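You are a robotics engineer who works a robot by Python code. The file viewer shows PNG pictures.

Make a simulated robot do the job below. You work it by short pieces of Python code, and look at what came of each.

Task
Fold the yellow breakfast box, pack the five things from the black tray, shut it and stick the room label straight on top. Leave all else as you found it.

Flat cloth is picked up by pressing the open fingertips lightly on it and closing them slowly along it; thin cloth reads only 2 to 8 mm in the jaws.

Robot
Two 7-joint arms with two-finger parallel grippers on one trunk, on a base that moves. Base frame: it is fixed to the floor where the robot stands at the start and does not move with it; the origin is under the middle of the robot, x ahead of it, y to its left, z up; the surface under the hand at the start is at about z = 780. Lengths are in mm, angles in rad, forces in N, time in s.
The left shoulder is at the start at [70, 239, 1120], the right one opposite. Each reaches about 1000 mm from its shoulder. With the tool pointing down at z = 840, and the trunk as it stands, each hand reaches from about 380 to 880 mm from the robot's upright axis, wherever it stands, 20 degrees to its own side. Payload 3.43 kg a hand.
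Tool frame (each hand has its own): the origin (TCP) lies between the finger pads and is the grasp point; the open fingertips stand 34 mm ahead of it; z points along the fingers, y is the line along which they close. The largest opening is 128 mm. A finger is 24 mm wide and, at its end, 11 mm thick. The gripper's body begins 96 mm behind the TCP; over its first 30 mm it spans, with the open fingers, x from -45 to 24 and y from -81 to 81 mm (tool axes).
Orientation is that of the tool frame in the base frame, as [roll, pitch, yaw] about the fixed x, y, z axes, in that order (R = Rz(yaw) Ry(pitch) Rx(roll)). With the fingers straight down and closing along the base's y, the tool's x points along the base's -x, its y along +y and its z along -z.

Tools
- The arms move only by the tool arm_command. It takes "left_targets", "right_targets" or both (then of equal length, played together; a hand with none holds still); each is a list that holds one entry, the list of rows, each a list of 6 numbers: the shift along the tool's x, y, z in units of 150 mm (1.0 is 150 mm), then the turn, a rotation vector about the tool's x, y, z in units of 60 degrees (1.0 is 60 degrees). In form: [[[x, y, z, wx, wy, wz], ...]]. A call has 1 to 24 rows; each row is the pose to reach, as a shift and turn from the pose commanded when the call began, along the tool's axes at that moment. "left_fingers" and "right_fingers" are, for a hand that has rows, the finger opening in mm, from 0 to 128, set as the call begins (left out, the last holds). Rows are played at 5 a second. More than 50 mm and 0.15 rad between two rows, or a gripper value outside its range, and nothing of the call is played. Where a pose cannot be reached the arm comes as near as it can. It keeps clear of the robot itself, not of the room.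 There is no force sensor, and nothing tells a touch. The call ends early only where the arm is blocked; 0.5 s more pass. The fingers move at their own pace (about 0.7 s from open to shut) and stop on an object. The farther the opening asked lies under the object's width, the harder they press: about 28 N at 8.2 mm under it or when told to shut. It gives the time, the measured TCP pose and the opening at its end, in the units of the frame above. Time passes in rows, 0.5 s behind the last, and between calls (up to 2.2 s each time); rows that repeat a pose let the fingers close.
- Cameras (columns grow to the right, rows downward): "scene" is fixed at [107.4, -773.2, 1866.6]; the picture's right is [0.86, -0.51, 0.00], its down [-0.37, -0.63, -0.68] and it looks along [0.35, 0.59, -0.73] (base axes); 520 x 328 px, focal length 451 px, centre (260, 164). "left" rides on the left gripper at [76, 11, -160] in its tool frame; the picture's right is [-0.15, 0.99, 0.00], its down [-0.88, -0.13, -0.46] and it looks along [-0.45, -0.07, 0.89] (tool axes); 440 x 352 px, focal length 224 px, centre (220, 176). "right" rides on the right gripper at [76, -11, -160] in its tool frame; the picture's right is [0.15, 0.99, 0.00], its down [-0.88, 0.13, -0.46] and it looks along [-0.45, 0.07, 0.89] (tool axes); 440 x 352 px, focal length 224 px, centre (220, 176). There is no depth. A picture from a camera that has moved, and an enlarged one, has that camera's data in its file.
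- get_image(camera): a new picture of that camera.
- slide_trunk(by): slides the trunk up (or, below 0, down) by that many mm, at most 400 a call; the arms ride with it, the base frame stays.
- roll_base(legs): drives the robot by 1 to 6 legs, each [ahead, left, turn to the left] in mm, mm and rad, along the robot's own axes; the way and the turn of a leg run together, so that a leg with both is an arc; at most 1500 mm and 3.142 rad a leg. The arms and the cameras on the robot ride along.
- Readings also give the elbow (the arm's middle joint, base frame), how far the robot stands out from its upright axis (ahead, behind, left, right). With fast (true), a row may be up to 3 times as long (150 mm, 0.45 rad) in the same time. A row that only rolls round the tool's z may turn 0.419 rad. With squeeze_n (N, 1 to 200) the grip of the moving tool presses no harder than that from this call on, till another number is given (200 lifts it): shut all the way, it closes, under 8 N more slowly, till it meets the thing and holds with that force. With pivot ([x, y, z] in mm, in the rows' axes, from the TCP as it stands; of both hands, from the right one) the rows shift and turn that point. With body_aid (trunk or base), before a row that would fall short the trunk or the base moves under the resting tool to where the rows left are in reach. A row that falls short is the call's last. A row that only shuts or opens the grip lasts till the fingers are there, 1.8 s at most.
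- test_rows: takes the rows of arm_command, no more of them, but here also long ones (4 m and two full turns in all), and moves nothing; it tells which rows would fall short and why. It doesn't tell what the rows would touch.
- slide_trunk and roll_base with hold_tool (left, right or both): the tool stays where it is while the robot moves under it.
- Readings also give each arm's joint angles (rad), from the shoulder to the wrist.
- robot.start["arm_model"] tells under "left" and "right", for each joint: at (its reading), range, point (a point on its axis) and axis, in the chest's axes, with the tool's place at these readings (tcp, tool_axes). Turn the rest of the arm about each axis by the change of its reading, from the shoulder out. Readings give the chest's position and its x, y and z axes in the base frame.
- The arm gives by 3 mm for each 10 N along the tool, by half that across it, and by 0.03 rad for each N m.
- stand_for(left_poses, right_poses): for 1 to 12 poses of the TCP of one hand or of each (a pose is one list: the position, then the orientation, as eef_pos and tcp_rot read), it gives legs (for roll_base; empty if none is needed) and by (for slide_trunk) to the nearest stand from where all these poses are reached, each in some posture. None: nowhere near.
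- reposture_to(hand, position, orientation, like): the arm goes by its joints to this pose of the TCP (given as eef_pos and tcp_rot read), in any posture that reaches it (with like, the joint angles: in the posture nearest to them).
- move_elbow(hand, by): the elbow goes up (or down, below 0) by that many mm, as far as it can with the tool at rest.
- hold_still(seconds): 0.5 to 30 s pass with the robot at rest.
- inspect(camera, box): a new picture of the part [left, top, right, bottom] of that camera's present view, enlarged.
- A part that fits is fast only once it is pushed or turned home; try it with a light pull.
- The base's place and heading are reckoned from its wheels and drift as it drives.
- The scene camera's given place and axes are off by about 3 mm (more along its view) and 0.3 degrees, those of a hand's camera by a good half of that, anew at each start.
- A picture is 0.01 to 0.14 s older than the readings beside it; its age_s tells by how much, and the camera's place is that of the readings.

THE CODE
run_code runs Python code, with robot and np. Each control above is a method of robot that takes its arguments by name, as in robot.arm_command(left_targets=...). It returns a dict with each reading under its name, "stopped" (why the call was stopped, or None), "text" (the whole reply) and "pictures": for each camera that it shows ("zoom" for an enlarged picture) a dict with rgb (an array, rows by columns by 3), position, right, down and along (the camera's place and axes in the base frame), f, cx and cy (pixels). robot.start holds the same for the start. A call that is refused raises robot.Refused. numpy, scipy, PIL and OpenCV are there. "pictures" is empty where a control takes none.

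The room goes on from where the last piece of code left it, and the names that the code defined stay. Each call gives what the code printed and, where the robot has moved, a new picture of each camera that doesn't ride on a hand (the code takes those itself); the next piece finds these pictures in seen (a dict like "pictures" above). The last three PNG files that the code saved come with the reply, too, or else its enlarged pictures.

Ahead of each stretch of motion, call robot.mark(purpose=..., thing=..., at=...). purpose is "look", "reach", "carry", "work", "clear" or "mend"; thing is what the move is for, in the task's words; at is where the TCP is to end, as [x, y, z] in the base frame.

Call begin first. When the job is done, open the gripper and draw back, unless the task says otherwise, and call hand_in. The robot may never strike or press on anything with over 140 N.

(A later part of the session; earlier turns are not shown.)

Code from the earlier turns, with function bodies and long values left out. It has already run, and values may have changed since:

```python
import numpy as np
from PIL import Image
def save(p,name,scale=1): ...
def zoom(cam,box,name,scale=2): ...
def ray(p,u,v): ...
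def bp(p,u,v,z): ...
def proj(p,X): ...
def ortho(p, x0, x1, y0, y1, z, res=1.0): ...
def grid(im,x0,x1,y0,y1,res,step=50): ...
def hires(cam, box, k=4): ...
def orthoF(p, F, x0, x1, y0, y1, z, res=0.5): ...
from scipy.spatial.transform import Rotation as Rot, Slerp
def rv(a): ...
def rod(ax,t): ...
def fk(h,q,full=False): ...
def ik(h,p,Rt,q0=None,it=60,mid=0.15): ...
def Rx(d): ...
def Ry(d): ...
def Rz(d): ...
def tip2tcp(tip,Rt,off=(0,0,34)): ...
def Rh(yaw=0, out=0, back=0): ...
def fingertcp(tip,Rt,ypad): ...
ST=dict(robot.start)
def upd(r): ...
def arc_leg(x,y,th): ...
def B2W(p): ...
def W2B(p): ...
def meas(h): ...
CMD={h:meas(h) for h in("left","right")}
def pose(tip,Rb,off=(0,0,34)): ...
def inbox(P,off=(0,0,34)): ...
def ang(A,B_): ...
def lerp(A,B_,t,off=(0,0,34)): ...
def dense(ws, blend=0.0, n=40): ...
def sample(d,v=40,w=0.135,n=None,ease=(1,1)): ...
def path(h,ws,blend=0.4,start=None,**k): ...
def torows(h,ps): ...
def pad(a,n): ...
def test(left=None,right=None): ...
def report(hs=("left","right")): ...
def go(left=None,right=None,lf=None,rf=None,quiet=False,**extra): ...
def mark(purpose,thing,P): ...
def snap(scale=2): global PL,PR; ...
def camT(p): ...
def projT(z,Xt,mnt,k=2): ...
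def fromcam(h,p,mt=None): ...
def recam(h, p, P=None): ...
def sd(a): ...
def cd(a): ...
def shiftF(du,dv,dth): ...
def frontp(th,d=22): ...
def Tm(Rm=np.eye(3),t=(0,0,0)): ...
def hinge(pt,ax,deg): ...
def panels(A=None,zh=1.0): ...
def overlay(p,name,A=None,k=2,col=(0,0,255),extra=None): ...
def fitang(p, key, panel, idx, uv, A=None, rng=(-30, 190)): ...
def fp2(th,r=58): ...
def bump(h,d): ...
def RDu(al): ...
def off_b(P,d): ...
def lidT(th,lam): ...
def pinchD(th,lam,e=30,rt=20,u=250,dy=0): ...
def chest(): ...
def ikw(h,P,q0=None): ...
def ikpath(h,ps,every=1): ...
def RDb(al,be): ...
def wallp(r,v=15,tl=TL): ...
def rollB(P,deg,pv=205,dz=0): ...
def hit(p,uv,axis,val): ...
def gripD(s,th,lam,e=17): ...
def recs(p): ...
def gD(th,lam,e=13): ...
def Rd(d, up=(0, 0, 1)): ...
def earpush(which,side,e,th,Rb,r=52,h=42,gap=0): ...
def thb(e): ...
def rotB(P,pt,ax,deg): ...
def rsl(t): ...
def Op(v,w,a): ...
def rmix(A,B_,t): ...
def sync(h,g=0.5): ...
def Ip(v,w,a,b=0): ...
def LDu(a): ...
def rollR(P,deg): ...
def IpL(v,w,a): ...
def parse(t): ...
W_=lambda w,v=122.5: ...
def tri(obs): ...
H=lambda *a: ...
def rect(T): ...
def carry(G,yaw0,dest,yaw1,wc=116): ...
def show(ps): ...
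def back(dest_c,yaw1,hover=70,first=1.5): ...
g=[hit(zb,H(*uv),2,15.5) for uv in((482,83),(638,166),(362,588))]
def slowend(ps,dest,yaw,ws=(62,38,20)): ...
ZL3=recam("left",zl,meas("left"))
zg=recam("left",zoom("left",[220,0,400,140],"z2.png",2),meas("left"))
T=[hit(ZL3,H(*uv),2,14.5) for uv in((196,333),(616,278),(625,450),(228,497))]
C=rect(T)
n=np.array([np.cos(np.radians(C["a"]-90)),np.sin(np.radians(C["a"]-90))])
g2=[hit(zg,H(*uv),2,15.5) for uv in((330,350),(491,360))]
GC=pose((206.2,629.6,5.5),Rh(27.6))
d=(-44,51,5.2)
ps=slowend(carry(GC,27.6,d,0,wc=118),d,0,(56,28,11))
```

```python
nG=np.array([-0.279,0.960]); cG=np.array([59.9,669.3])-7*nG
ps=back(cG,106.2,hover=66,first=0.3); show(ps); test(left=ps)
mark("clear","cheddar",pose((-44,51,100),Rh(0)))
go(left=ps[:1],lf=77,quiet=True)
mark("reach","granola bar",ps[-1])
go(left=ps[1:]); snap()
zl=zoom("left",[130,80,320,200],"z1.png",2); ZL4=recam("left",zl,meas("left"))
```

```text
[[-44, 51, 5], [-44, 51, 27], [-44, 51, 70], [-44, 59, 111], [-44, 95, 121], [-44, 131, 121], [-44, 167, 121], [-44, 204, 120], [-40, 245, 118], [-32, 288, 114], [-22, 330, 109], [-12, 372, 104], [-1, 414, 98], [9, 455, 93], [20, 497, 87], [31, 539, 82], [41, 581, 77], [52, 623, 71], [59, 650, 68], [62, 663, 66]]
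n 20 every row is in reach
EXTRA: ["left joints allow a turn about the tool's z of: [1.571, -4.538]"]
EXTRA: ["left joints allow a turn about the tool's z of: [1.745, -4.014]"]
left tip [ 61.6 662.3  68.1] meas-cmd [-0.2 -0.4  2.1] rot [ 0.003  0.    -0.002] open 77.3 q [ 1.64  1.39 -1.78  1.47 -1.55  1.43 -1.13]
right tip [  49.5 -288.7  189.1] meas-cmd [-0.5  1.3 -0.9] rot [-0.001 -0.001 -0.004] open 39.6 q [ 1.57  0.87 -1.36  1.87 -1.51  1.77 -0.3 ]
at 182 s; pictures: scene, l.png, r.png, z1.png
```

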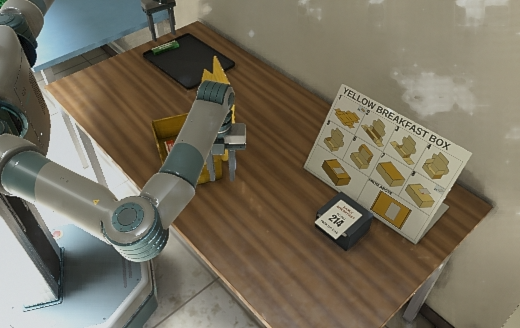

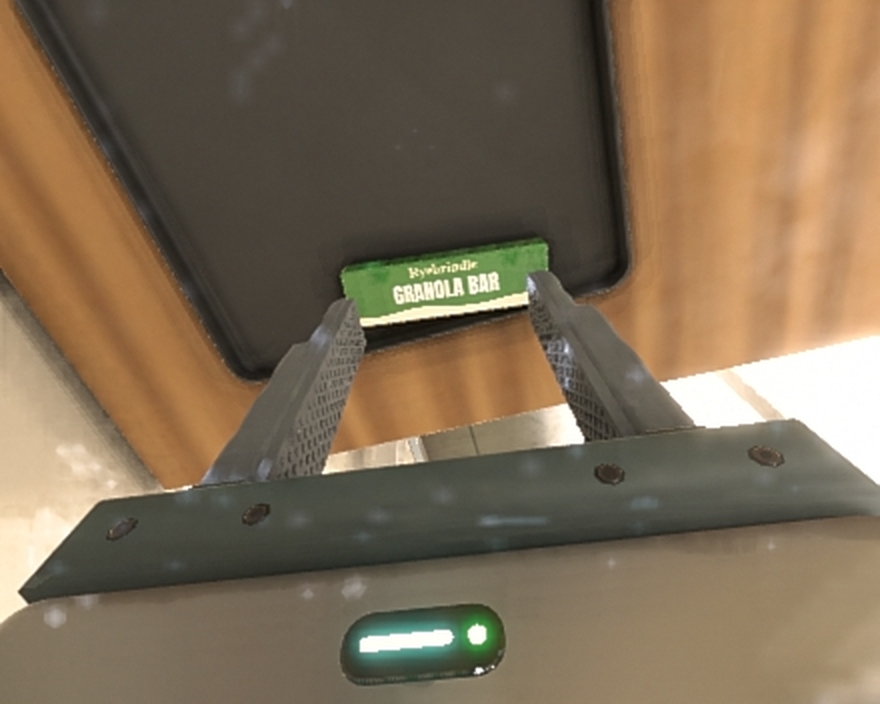

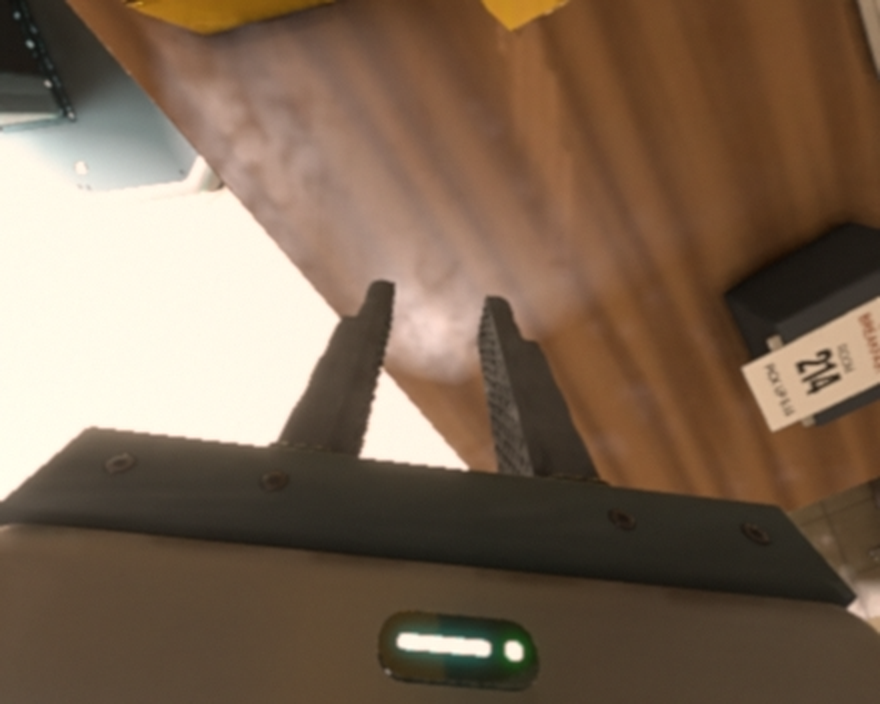

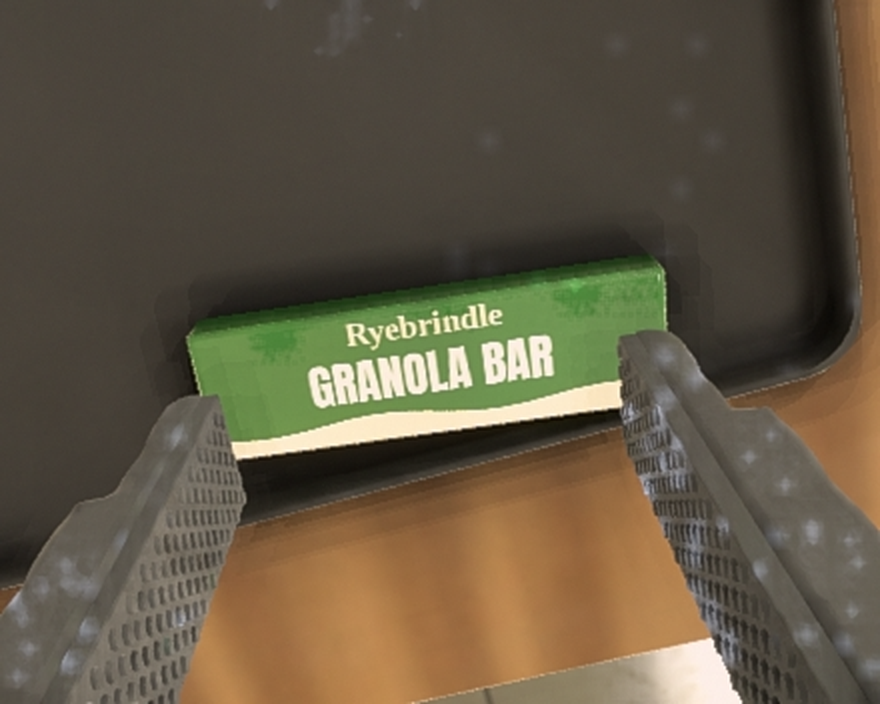

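```python
aG=np.array([0.960,0.279]); c0=np.array([59.9,669.3])
for nm,uv,h in (("far end",(187,337),15.5),("near end",(666,268),15.5),("outer L",(236,459),15.5),("outer R",(620,408),15.5),("rim",(620,422),17),("rim",(730,397),17),("rim",(820,372),17),("rim front",(860,280),17)):
    x=hit(ZL4,H(*uv),2,h)[:2]-c0; print(nm,round(x@aG,1),round(x@nG,1))
```

```text
far end 56.7 -16.7
near end -59.6 -16.2
outer L 52.4 16.9
outer R -46.7 17.6
rim -46.2 20.8
rim -73.7 18.1
rim -95.7 14.8
rim front -104.5 -6.9
at 182 s; pictures: none, as the robot has not moved
```

```python
cG=c0-1.2*aG-6*nG
GG=pose((cG[0],cG[1],5.5),Rh(106.2))
mark("reach","granola bar",GG)
go(left=[pose((cG[0],cG[1],w),Rh(106.2)) for w in (58,44,27,12)]+[GG],lf=128,quiet=True); report(("left",))
go(left=[GG],lf=0); snap()
```

```text
EXTRA: ["left joints allow a turn about the tool's z of: [1.745, -4.014]"]
left tip [ 61.2 664.    6.2] meas-cmd [0.9 0.7 0.7] rot [ 0.002  0.002 -0.002] open 127.7 q [ 1.56  1.37 -1.86  1.44 -1.54  1.28 -1.14]
EXTRA: ["left joints allow a turn about the tool's z of: [1.745, -4.014]"]
left tip [ 61.2 664.2   6.5] meas-cmd [0.9 0.9 1. ] rot [0.001 0.005 0.   ] open 114.3 q [ 1.56  1.36 -1.85  1.43 -1.53  1.28 -1.14]
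right tip [  49.4 -288.7  189.1] meas-cmd [-0.6  1.3 -0.9] rot [-0.001 -0.001 -0.004] open 39.6 q [ 1.57  0.87 -1.36  1.87 -1.51  1.77 -0.3 ]
at 185 s; pictures: scene, l.png, r.png
```

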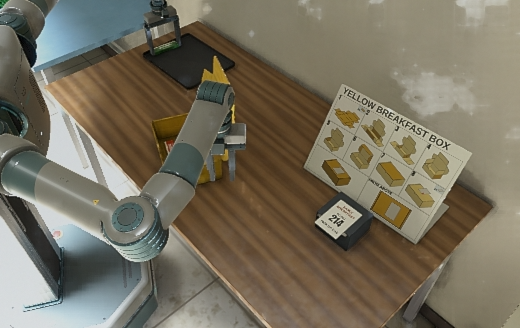

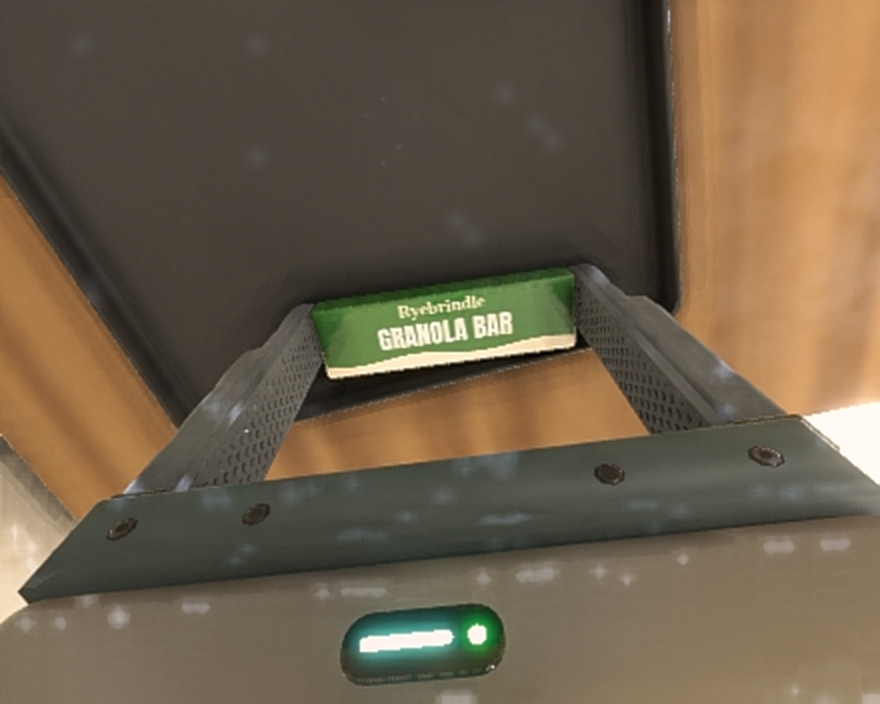

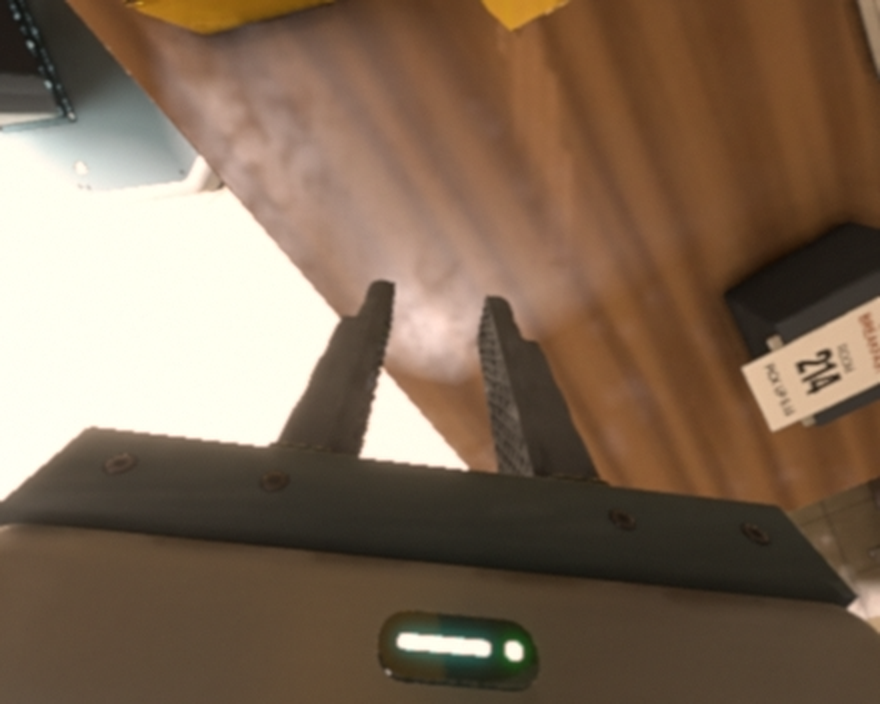

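```python
d=(1,-72,21.5); ps=carry(GG,106.2,(-1,-72,21.5),90,wc=118); ps=slowend(ps,d,90,(64,40,27)); show(ps); test(left=ps)
mark("carry","granola bar",ps[-1]); go(left=ps); snap()
```

```text
[[59, 661, 27], [56, 649, 66], [50, 609, 78], [44, 567, 85], [38, 525, 90], [32, 482, 95], [26, 440, 100], [20, 398, 104], [15, 356, 109], [9, 314, 114], [5, 271, 117], [1, 229, 120], [-1, 186, 121], [-1, 143, 121], [-1, 100, 121], [-1, 57, 121], [-1, 15, 121], [-1, -28, 118], [-1, -68, 104], [1, -72, 64], [1, -72, 40], [1, -72, 27], [1, -72, 22]]
n 23 every row is in reach
EXTRA: ["left joints allow a turn about the tool's z of: [3.142, -2.793]"]
left tip [ -0.9 -73.2  23.3] meas-cmd [-1.8 -1.3  1.8] rot [0.001 0.004 0.   ] open 114.3 q [ 1.58  0.12 -1.81  1.75 -1.61  1.33  0.15]
right tip [  48.6 -291.6  187.7] meas-cmd [-1.5 -1.6 -2.3] rot [ 0.001 -0.002 -0.004] open 39.6 q [ 1.58  0.87 -1.35  1.87 -1.51  1.78 -0.29]
at 190 s; pictures: scene, l.png, r.png
```

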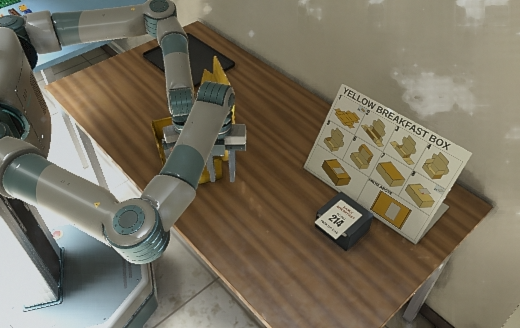

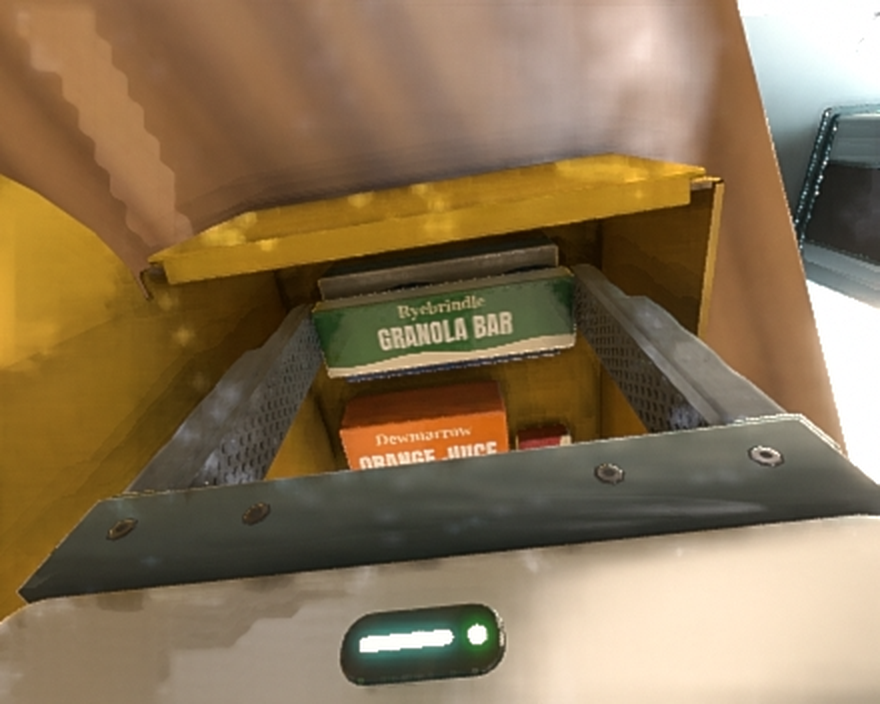

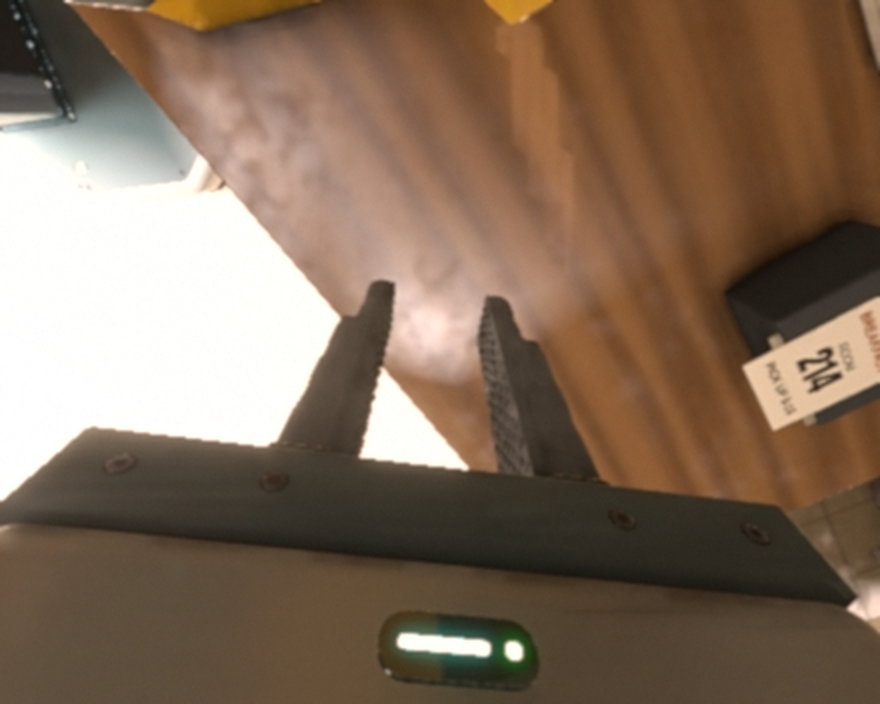

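```python
def lidfr(lam,uh=90.4,wh=80.6):
    l=np.radians(lam); return np.array([uh,0,wh]),np.array([-np.cos(l),0,np.sin(l)]),np.array([-np.sin(l),0,-np.cos(l)])
VV=np.array([0,1.,0])
def dustP(sg,lam,beta,s=108,d=43,uh=90.4,wh=80.6,off=0,vc=115):
    Hh,es,en=lidfr(lam,uh,wh); b=np.radians(beta); ed=sg*np.cos(b)*VV+np.sin(b)*en; nin=-sg*np.sin(b)*VV+np.cos(b)*en
    z=-es; x=-ed; return pose(Hh+s*es+sg*vc*VV+d*ed+off*nin,np.array([x,np.cross(z,x),z]).T)
def tuckP(sg,lam,beta,v=88,d=45,uh=82,wh=80.6,off=0,L=160):
    Hh,es,en=lidfr(lam,uh,wh); b=np.radians(beta); et=np.cos(b)*es+np.sin(b)*en; nin=-np.sin(b)*es+np.cos(b)*en
    z=-sg*VV; x=-et; return pose(Hh+L*es+sg*v*VV+d*et+off*nin,np.array([x,np.cross(z,x),z]).T)
def pl6(P): return [float(x) for x in list(P[0])+list(Rot.from_matrix(P[1]).as_euler("xyz"))]
Ls=[dustP(1,102,0,s=165),dustP(1,102,0),dustP(1,100,50),dustP(1,90,98),dustP(1,60,98,uh=84),dustP(1,33,98,uh=82),dustP(1,33,98,uh=82,s=150)]
Rs=[dustP(-1,102,8,s=165),dustP(-1,102,8),dustP(-1,100,50),dustP(-1,90,98),dustP(-1,60,98,uh=84),dustP(-1,33,98,uh=82),dustP(-1,33,98,uh=82,s=150),tuckP(-1,33,15,v=130),tuckP(-1,33,15),tuckP(-1,33,100),tuckP(-1,24,100)]
print(robot.stand_for(left_poses=[pl6(p) for p in Ls],right_poses=[pl6(p) for p in Rs])["text"][:600])
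```

```text
legs: [[0.0, 75.0, 0.0]]
by: 200.0
at 190 s; pictures: scene
```

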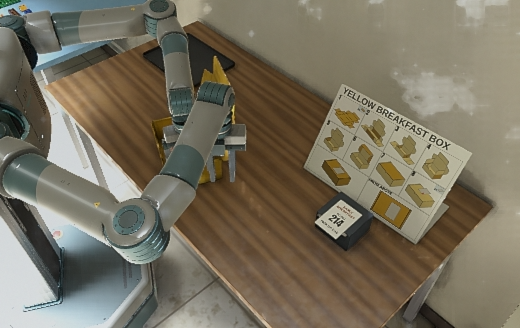

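```python
hd=-0.283; FWD=np.array([np.cos(hd),np.sin(hd),0]); LFT=np.array([-np.sin(hd),np.cos(hd),0])
def emu(L,R_,back_=0,left_=0,up=0,n=300):
    sh=back_*FWD-left_*LFT-np.array([0,0,up]); kw={}
    k=max(len(L),len(R_))
    for h,ps in(("left",L),("right",R_)):
        if ps: kw[h+"_targets"]=torows(h,[(p[0]+sh,p[1]) for p in pad(ps,k)])
    t=robot.test_rows(**kw)["text"]
    import re
    print((back_,left_,up)," | ".join(l[:n] for l in t.split("\n")))
Lseq=[pose((0,-72,130),Rh(90)),pose((40,150,260),Rh(90)),dustP(1,102,0,s=175),dustP(1,102,0),dustP(1,100,50),dustP(1,92,98),dustP(1,75,98,uh=86),dustP(1,60,98,uh=84),dustP(1,45,98,uh=82),dustP(1,33,98,uh=82),dustP(1,33,98,uh=82,s=150)]
Rseq=[CMD["right"],pose((80,-220,260),Rh(-100)),dustP(-1,102,8,s=175),dustP(-1,102,8),dustP(-1,100,50),dustP(-1,92,98),dustP(-1,75,98,uh=86),dustP(-1,60,98,uh=84),dustP(-1,45,98,uh=82),dustP(-1,33,98,uh=82),dustP(-1,33,98,uh=82,s=150),
      off_b(dustP(-1,33,98,uh=82,s=160),(0,-50,0)),lerp(off_b(dustP(-1,33,98,uh=82,s=160),(0,-50,0)),tuckP(-1,33,15,v=140),.5),tuckP(-1,33,15,v=140),tuckP(-1,33,15),tuckP(-1,33,60),tuckP(-1,33,100),tuckP(-1,24,100)]
for st in((0,0,0),(0,0,200),(0,0,280),(100,0,100),(100,0,200),(150,0,0),(150,-40,100),(200,-40,0)): emu(Lseq,Rseq,*st,n=170)
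```

```text
(0, 0, 0) left hand would fall short: row 9, 10, 11, 12, 13, 14, 15, 16, 17, 18 (row 9: joint 4 at its end (1 is at the shoulder); short by 35.0 mm and 0.262 rad; the last pose is  | right hand would fall short: row 9, 10, 11, 12, 13, 14 (row 9: joint 4 at its end (1 is at the shoulder); short by 32.0 mm and 0.209 rad; another posture of the arm reach
(0, 0, 200) left hand would fall short: row 10, 11, 12, 13, 14, 15, 16, 17, 18 (row 10: joint 3, 5 at its end (1 is at the shoulder); short by 15.0 mm and 0.105 rad; another posture  | right hand would fall short: row 9, 10, 11, 12, 13, 14, 15, 16, 17, 18 (row 9: joint 5 at its end (1 is at the shoulder); short by 17.0 mm and 0.105 rad; another posture 
(0, 0, 280) left hand would fall short: row 9, 10, 11, 12, 13, 14, 15, 16, 17, 18 (row 9: joint 3, 5 at its end (1 is at the shoulder); short by 4.0 mm and 0.035 rad; another posture | right hand would fall short: row 9, 10, 11, 12, 13, 14, 15 (row 9: joint 5 at its end (1 is at the shoulder); short by 27.0 mm and 0.192 rad; another posture of the arm r
(100, 0, 100) right hand would fall short: row 10, 11, 12, 13 (row 10: joint 5 at its end (1 is at the shoulder); short by 20.0 mm and 0.157 rad; another posture of the arm reaches the
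(100, 0, 200) left hand would fall short: row 10, 11, 12, 13, 14, 15, 16, 17, 18 (row 10: joint 3, 5 at its end (1 is at the shoulder); short by 9.0 mm and 0.052 rad; another posture o | right hand would fall short: row 9, 10, 11, 12, 13, 14 (row 9: joint 5 at its end (1 is at the shoulder); short by 7.0 mm and 0.052 rad; another posture of the arm reache
(150, 0, 0) left hand would fall short: row 3 (row 3: the arm is stretched; short by 3.0 mm and 0.0 rad; another posture of the arm reaches the last pose; with body_aid the robot loo | right hand would fall short: row 3, 4, 12 (row 3: the arm is stretched; short by 20.0 mm and 0.052 rad; another posture of the arm reaches the last pose; with body_aid th
(150, -40, 100) right hand would fall short: row 3, 4, 10, 12, 13, 14 (row 3: the arm is stretched; short by 16.0 mm and 0.035 rad; another posture of the arm reaches the last pose; with
(200, -40, 0) left hand would fall short: row 3, 4, 5 (row 3: the arm is stretched; short by 35.0 mm and 0.07 rad; another posture of the arm reaches the last pose; with body_aid the r | right hand would fall short: row 3, 4, 5, 6 (row 3: the arm is stretched; short by 65.0 mm and 0.175 rad; another posture of the arm reaches the last pose; with body_aid
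at 190 s; pictures: scene
```

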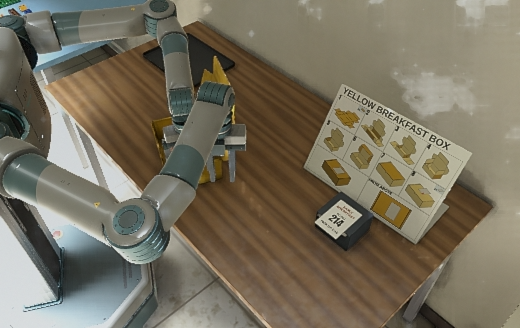

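```python
import re,time
print([j["range"] for j in robot.start["arm_model"]["right"]["joints"]] if "joints" in robot.start["arm_model"]["right"] else robot.start["arm_model"]["right"])
BASE=np.array([-56.6,377.6,0])
def emu2(L,R_,back_=0,left_=0,up=0,turn=0):
    nb=BASE-back_*FWD+left_*LFT; Rt=Rz(-turn); kw={}; k=max(len(L or[]),len(R_ or[]))
    for h,ps in(("left",L),("right",R_)):
        if ps: kw[h+"_targets"]=torows(h,[(BASE+Rt@(p[0]-nb)-np.array([0,0,up]),Rt@p[1]) for p in pad(ps,k)])
    t=robot.test_rows(**kw)["text"]; out=[]
    for l in t.split("\n"):
        m=re.match(r"(\w+) hand would fall short: row ([\d, ]+) \(row \d+: ([^;]*?)(?: \(1 is at the shoulder\))?; short by ([\d.]+) mm and ([\d.]+)",l)
        out.append("%s[%s] %s %s/%s"%(m[1][0],m[2].replace(" ","")[:14],m[3][:22],m[4],m[5]) if m else l[:110])
    return " | ".join(out)
t0=time.time()
for b in(90,120,150):
    for lf_ in(-50,0):
        for up in(20,70,120):
            print((b,lf_,up),emu2(Lseq,Rseq[:11],b,lf_,up,4.8))
print(time.time()-t0)
```

```text
{'at': [1.77901, 0.64699, -1.21841, 1.99631, -1.2055, 1.92388, -1.69698], 'range': [[-1.15192, 2.96706], [-0.40143, 2.56563], [-2.56563, 2.56563], [0.03491, 2.51327], [-2.86234, 2.86234], [-2.00713, 2.00713], [-3.00197, 3.00197]], 'point': [[65.3, -163.2, 0.6], [65.3, -239.4, 0.6], [165.6, -316.9, 22.3], [415.1, -473.2, 87.6], [457.2, -380.8, 136.1], [483.7, -167.7, 215.4], [484.1, -167.7, 160.4]], 'axis': [[0.0, -1.0, 0.0], [0.2109, 0.0, -0.9775], [0.7799, -0.6028, 0.1683], [-0.4013, -0.2753, 0.8736], [0.1155, 0.9309, 0.3464], [-0.992, 0.1258, -0.0072], [0.0072, -0.0002, -1.0]], 'slides': [False, False, False, False, False, False, False], 'tcp': [485.4, -167.7, -20.6], 'tool_axes': [[-1.0, 0.0, -0.0072], [0.0, 1.0, -0.0002], [0.0072, -0.0002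, -1.0]]}
(90, -50, 20) l[11] joint 4 at its end 17.0/0.0 | r[11] joint 4, 5 at its end 15.0/0.0
(90, -50, 70) every row is in reach
(90, -50, 120) l[10,11] joint 3, 5 at its end 8.0/0.052 | r[10] joint 3, 5 at its end 8.0/0.052
(90, 0, 20) r[11] joint 3, 4, 5 at its e 42.0/0.017
(90, 0, 70) r[10,11] joint 3, 5 at its end 14.0/0.087
(90, 0, 120) r[10,11] joint 5 at its end 29.0/0.209
(120, -50, 20) every row is in reach
(120, -50, 70) every row is in reach
(120, -50, 120) l[10] joint 3, 5 at its end 7.0/0.052 | r[10,11] joint 3, 5 at its end 8.0/0.052
(120, 0, 20) r[11] joint 3, 4, 5 at its e 12.0/0.0
(120, 0, 70) r[10,11] joint 5 at its end 14.0/0.105
(120, 0, 120) r[10,11] joint 5 at its end 27.0/0.192
(150, -50, 20) l[3,4] the arm is stretched 12.0/0.035 | r[3] the arm is stretched 7.0/0.017
(150, -50, 70) l[3] the arm is stretched 8.0/0.017
(150, -50, 120) l[3,10] the arm is stretched 6.0/0.017 | r[10,11] joint 3, 5 at its end 8.0/0.052
(150, 0, 20) l[3,4] the arm is stretched 15.0/0.035
(150, 0, 70) l[3,4] the arm is stretched 10.0/0.017 | r[10,11] joint 5 at its end 14.0/0.087
(150, 0, 120) l[3,4] the arm is stretched 8.0/0.017 | r[10,11] joint 5 at its end 22.0/0.175
37.58627438545227
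at 190 s; pictures: scene
```

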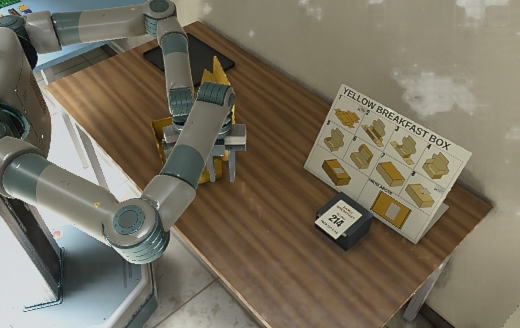

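```python
A_=off_b(dustP(-1,33,98,uh=82,s=156),(0,-45,0)); T0=tuckP(-1,33,15,v=140)
print(np.degrees(ang(A_[1],T0[1])))
Mid=pose((-40,-175,170),Rd((-0.6,-0.75,0.28),(0.5,0,0.8)))
Rs2=Rseq[:11]+[A_,Mid,T0,tuckP(-1,33,15),tuckP(-1,33,60),tuckP(-1,33,100),tuckP(-1,24,100),tuckP(-1,24,100,v=150)]
Ls2=Lseq+[Lseq[-1]]*3+[off_b(dustP(1,33,98,uh=82,s=156),(0,45,0)),pose((-30,60,215),Ry(-45)@Rh(180)),pose((-40,20,140),Ry(-35)@Rh(180)),pose((-45,20,140),Ry(-35)@Rh(180)),pose((-55,20,85),Ry(-25)@Rh(180))]
for st in((120,-50,45,4.8),(110,-50,55,4.8),(125,-45,40,4.8),(120,-25,45,0),(120,-50,45,0),(120,-75,45,0)): print(st,emu2(Ls2,Rs2,*st))
```

```text
107.73617204442628
(120, -50, 45, 4.8) r[13,14] joint 3, 4, 5 at its e 69.0/0.96
(110, -50, 55, 4.8) l[15] joint 3, 4, 5 at its e 7.0/0.0 | r[12,13,14] joint 3, 4, 5 at its e 10.0/0.0
(125, -45, 40, 4.8) r[13,14] joint 3, 4, 5 at its e 69.0/0.96
(120, -25, 45, 0) l[15,16] joint 4, 5 at its end 22.0/0.0 | r[12,13,14] joint 3, 5 at its end 21.0/0.0
(120, -50, 45, 0) l[15,16] joint 4, 5 at its end 39.0/0.0 | r[13,14] joint 3, 5 at its end 68.0/0.925
(120, -75, 45, 0) l[11,12,13,14,15] joint 3, 4, 5 at its e 5.0/0.0 | r[13,14] joint 5 at its end 67.0/0.89
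at 190 s; pictures: scene
```

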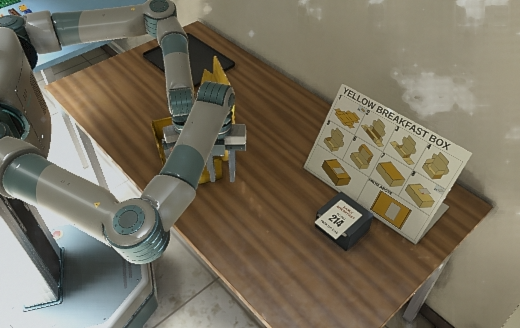

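```python
M1=pose((-30,-165,140),Rd((-0.58,-0.2,0.79),(1,0,0.5)))
M2=pose((-55,-160,155),Rd((-0.25,-0.7,0.67),(1,0,0.1)))
print([round(np.degrees(ang(a[1],b[1]))) for a,b in((A_,M1),(M1,M2),(M2,T0))])
Rs2=Rseq[:11]+[A_,M1,M2,T0,tuckP(-1,33,15),tuckP(-1,33,60),tuckP(-1,33,100),tuckP(-1,24,100),tuckP(-1,24,100,v=150)]
Ls2=Lseq+[Lseq[-1]]*4+[off_b(dustP(1,33,98,uh=82,s=156),(0,45,0)),pose((-15,80,190),Ry(-35)@Rh(180)),pose((-35,20,140),Ry(-25)@Rh(180)),pose((-45,20,140),Ry(-25)@Rh(180)),pose((-55,20,85),Ry(-15)@Rh(180))]
for st in((120,-50,45,4.8),(130,-50,50,4.8),(125,-35,40,0),(130,-50,50,0),(130,-65,50,0)): print(st,emu2(Ls2,Rs2,*st))
```

```text
[24, 39, 53]
(120, -50, 45, 4.8) every row is in reach
(130, -50, 50, 4.8) every row is in reach
(125, -35, 40, 0) l[16,17] joint 4, 5 at its end 24.0/0.0
(130, -50, 50, 0) l[16] joint 3, 4, 5 at its e 15.0/0.0 | r[3] the arm is stretched 5.0/0.017
(130, -65, 50, 0) l[16] joint 3, 4, 5 at its e 25.0/0.017 | r[3] the arm is stretched 7.0/0.017
at 190 s; pictures: scene
```

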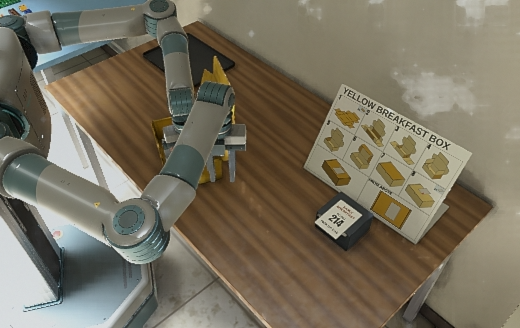

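```python
P0=off_b(CMD["left"],(0.5,0,-0.5))
ps=path("left",[pose((0,-72,128),Rh(90)),pose((0,150,200),Rh(88))],v=44,blend=0.25,start=P0); show(ps)
mark("clear","granola bar",ps[-1])
go(left=[P0],lf=122,quiet=True)
go(left=ps); snap()
```

```text
[[1, -72, 41], [1, -72, 80], [0, -66, 118], [0, -34, 139], [0, 3, 152], [0, 40, 164], [0, 77, 176], [0, 115, 189], [0, 139, 196], [0, 150, 200]]
EXTRA: ["left joints allow a turn about the tool's z of: [3.142, -2.793]"]
EXTRA: ["left joints allow a turn about the tool's z of: [2.967, -3.142]"]
left tip [ -1.1 148.9 199.9] meas-cmd [-1.2 -0.9 -0.1] rot [-0.006 -0.002 -0.002] open 122.5 q [ 1.84  0.67 -1.66  2.13 -1.35  1.52 -0.08]
right tip [  48.7 -291.6  188.4] meas-cmd [-1.4 -1.7 -1.6] rot [ 0.001 -0.002 -0.004] open 39.6 q [ 1.57  0.87 -1.36  1.87 -1.51  1.77 -0.3 ]
at 193 s; pictures: scene, l.png, r.png
```

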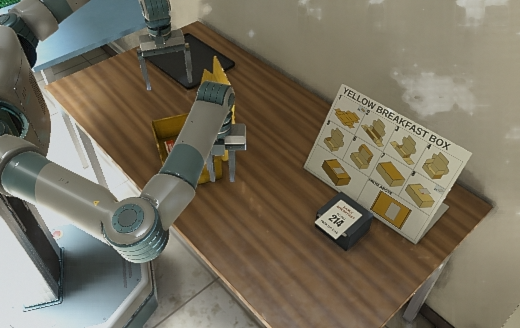

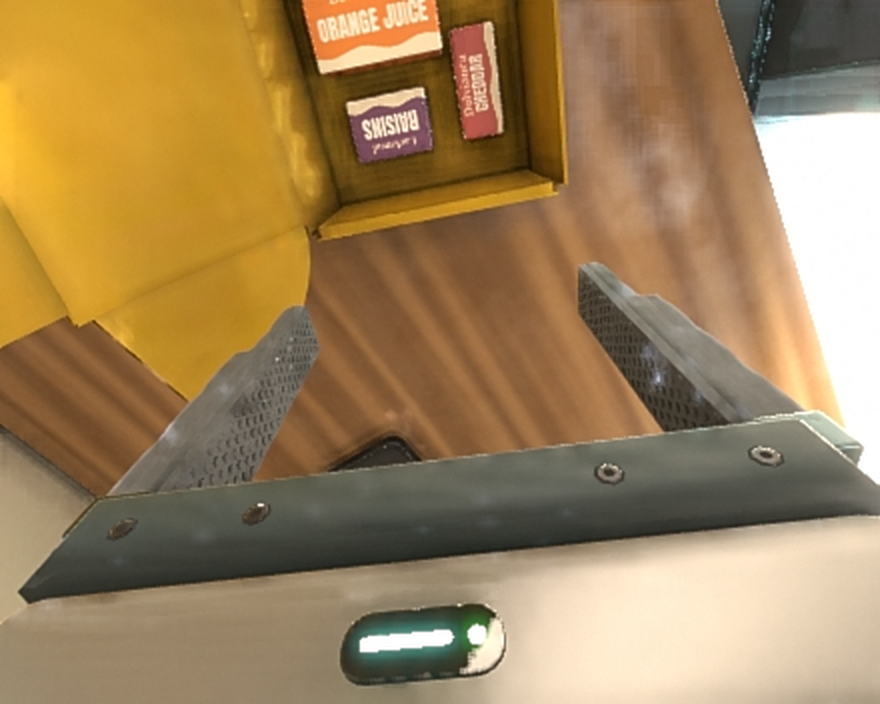

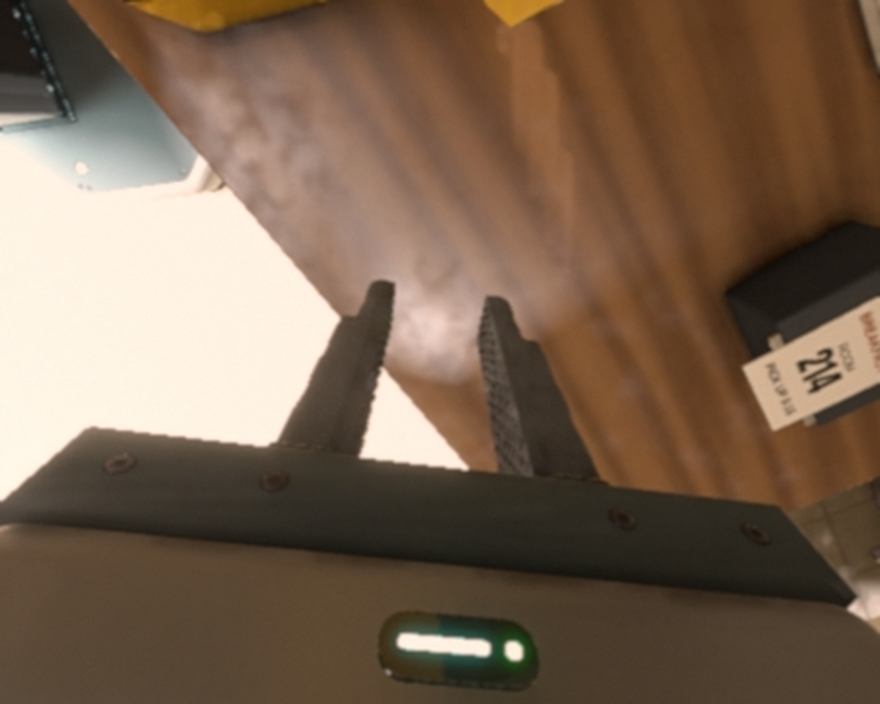

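```python
HL1=recam("left",hires("left",[0,0,320,220],k=3),meas("left"))
overlay(HL1,"o.png",k=1)
def ride(f):
    a=list(ST["robot x, y, heading"]); z0=ST["chest position"][2]
    r=upd(f()); b=ST["robot x, y, heading"]; z1=ST["chest position"][2]; Rr=rod((0,0,1),b[2]-a[2])
    for h in CMD: CMD[h]=(np.array([b[0],b[1],z1-z0])+Rr@(CMD[h][0]-np.array([a[0],a[1],0])),Rr@CMD[h][1])
    print(r["stopped"],b,z1); return r
nb=BASE-125*FWD-50*LFT
leg=arc_leg(nb[0],nb[1],hd+np.radians(4.8)); print(leg)
robot.mark(purpose="reach",thing="yellow breakfast box: dust flaps",at=[float(round(x,1)) for x in dustP(1,102,0,s=175)[0]])
ride(lambda:robot.roll_base(legs=[leg]))
ride(lambda:robot.slide_trunk(by=47))
report(); snap()
```

```text
[-127.02127836852537, -44.73476555046987, 0.08377580409572782]
None [-190.4, 365.0, -0.196] 1165.4
None [-190.3, 365.0, -0.196] 1211.4
left tip [-141.1  153.8  246.8] meas-cmd [-1.2 -0.8  0.8] rot [-0.001 -0.001 -0.001] open 122.5 q [ 1.84  0.67 -1.66  2.12 -1.35  1.53 -0.08]
right tip [ -53.1 -281.4  234.8] meas-cmd [-1.3 -2.2 -1.2] rot [ 0.    -0.003 -0.007] open 39.6 q [ 1.57  0.87 -1.35  1.87 -1.51  1.77 -0.3 ]
at 197 s; pictures: scene, o.png, l.png, r.png
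```

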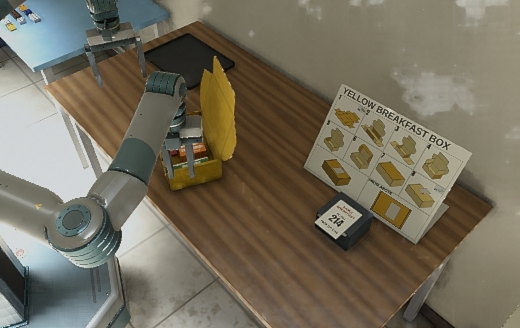

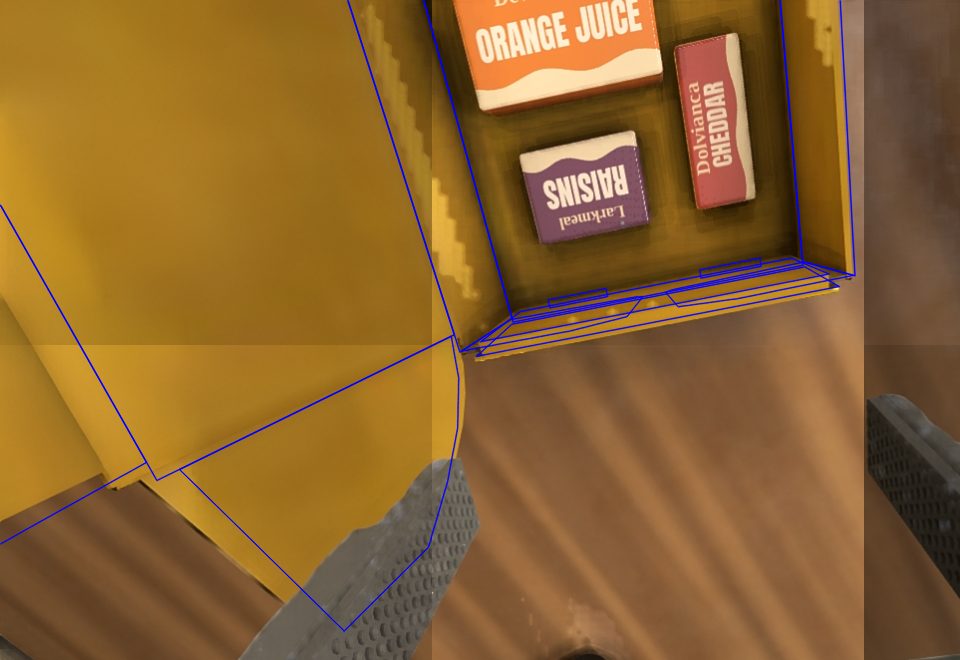

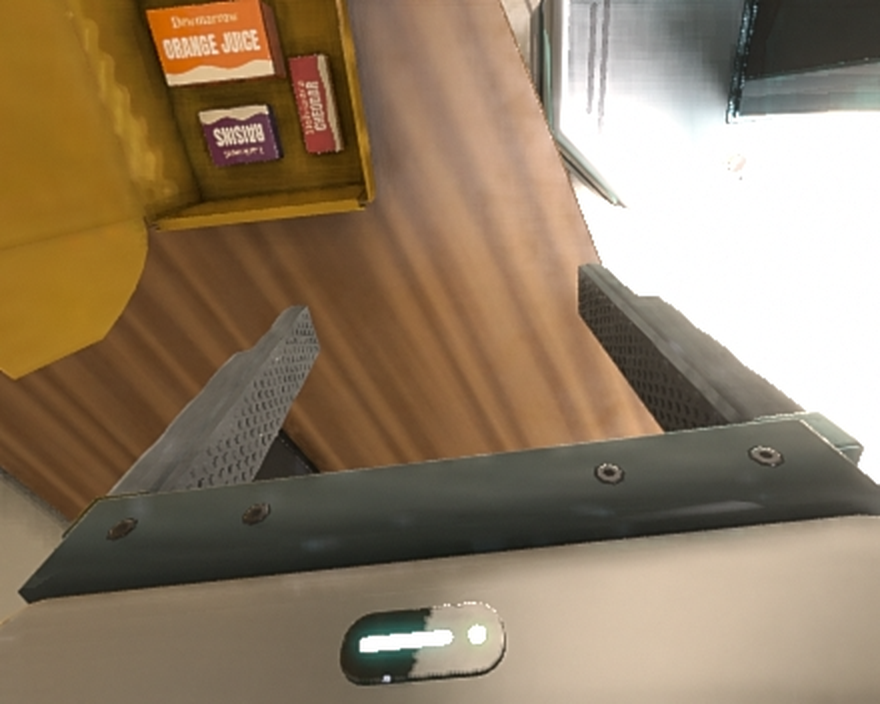

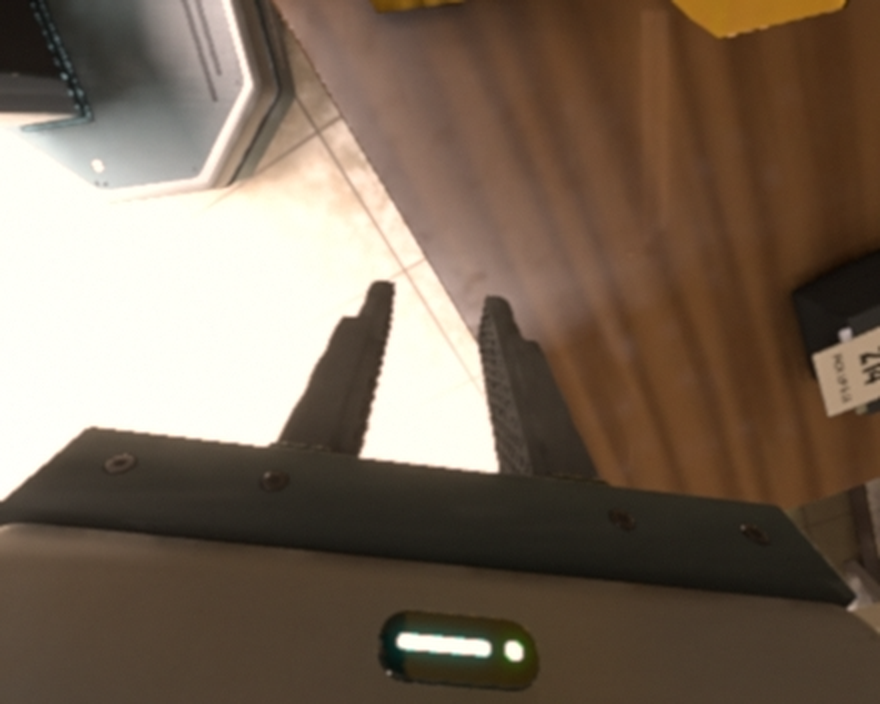

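```python
HL2=recam("left",hires("left",[0,0,240,200],k=4),meas("left"))
overlay(HL2,"o.png",k=1)
HS=hires("scene",[156,50,246,196],k=6)
overlay(recs(HS),"o2.png",k=1.5 if False else 2)
Image.fromarray(HL1["rgb"]).save("h1.png")
```

```text
at 197 s; pictures: o.png, o2.png, h1.png
```

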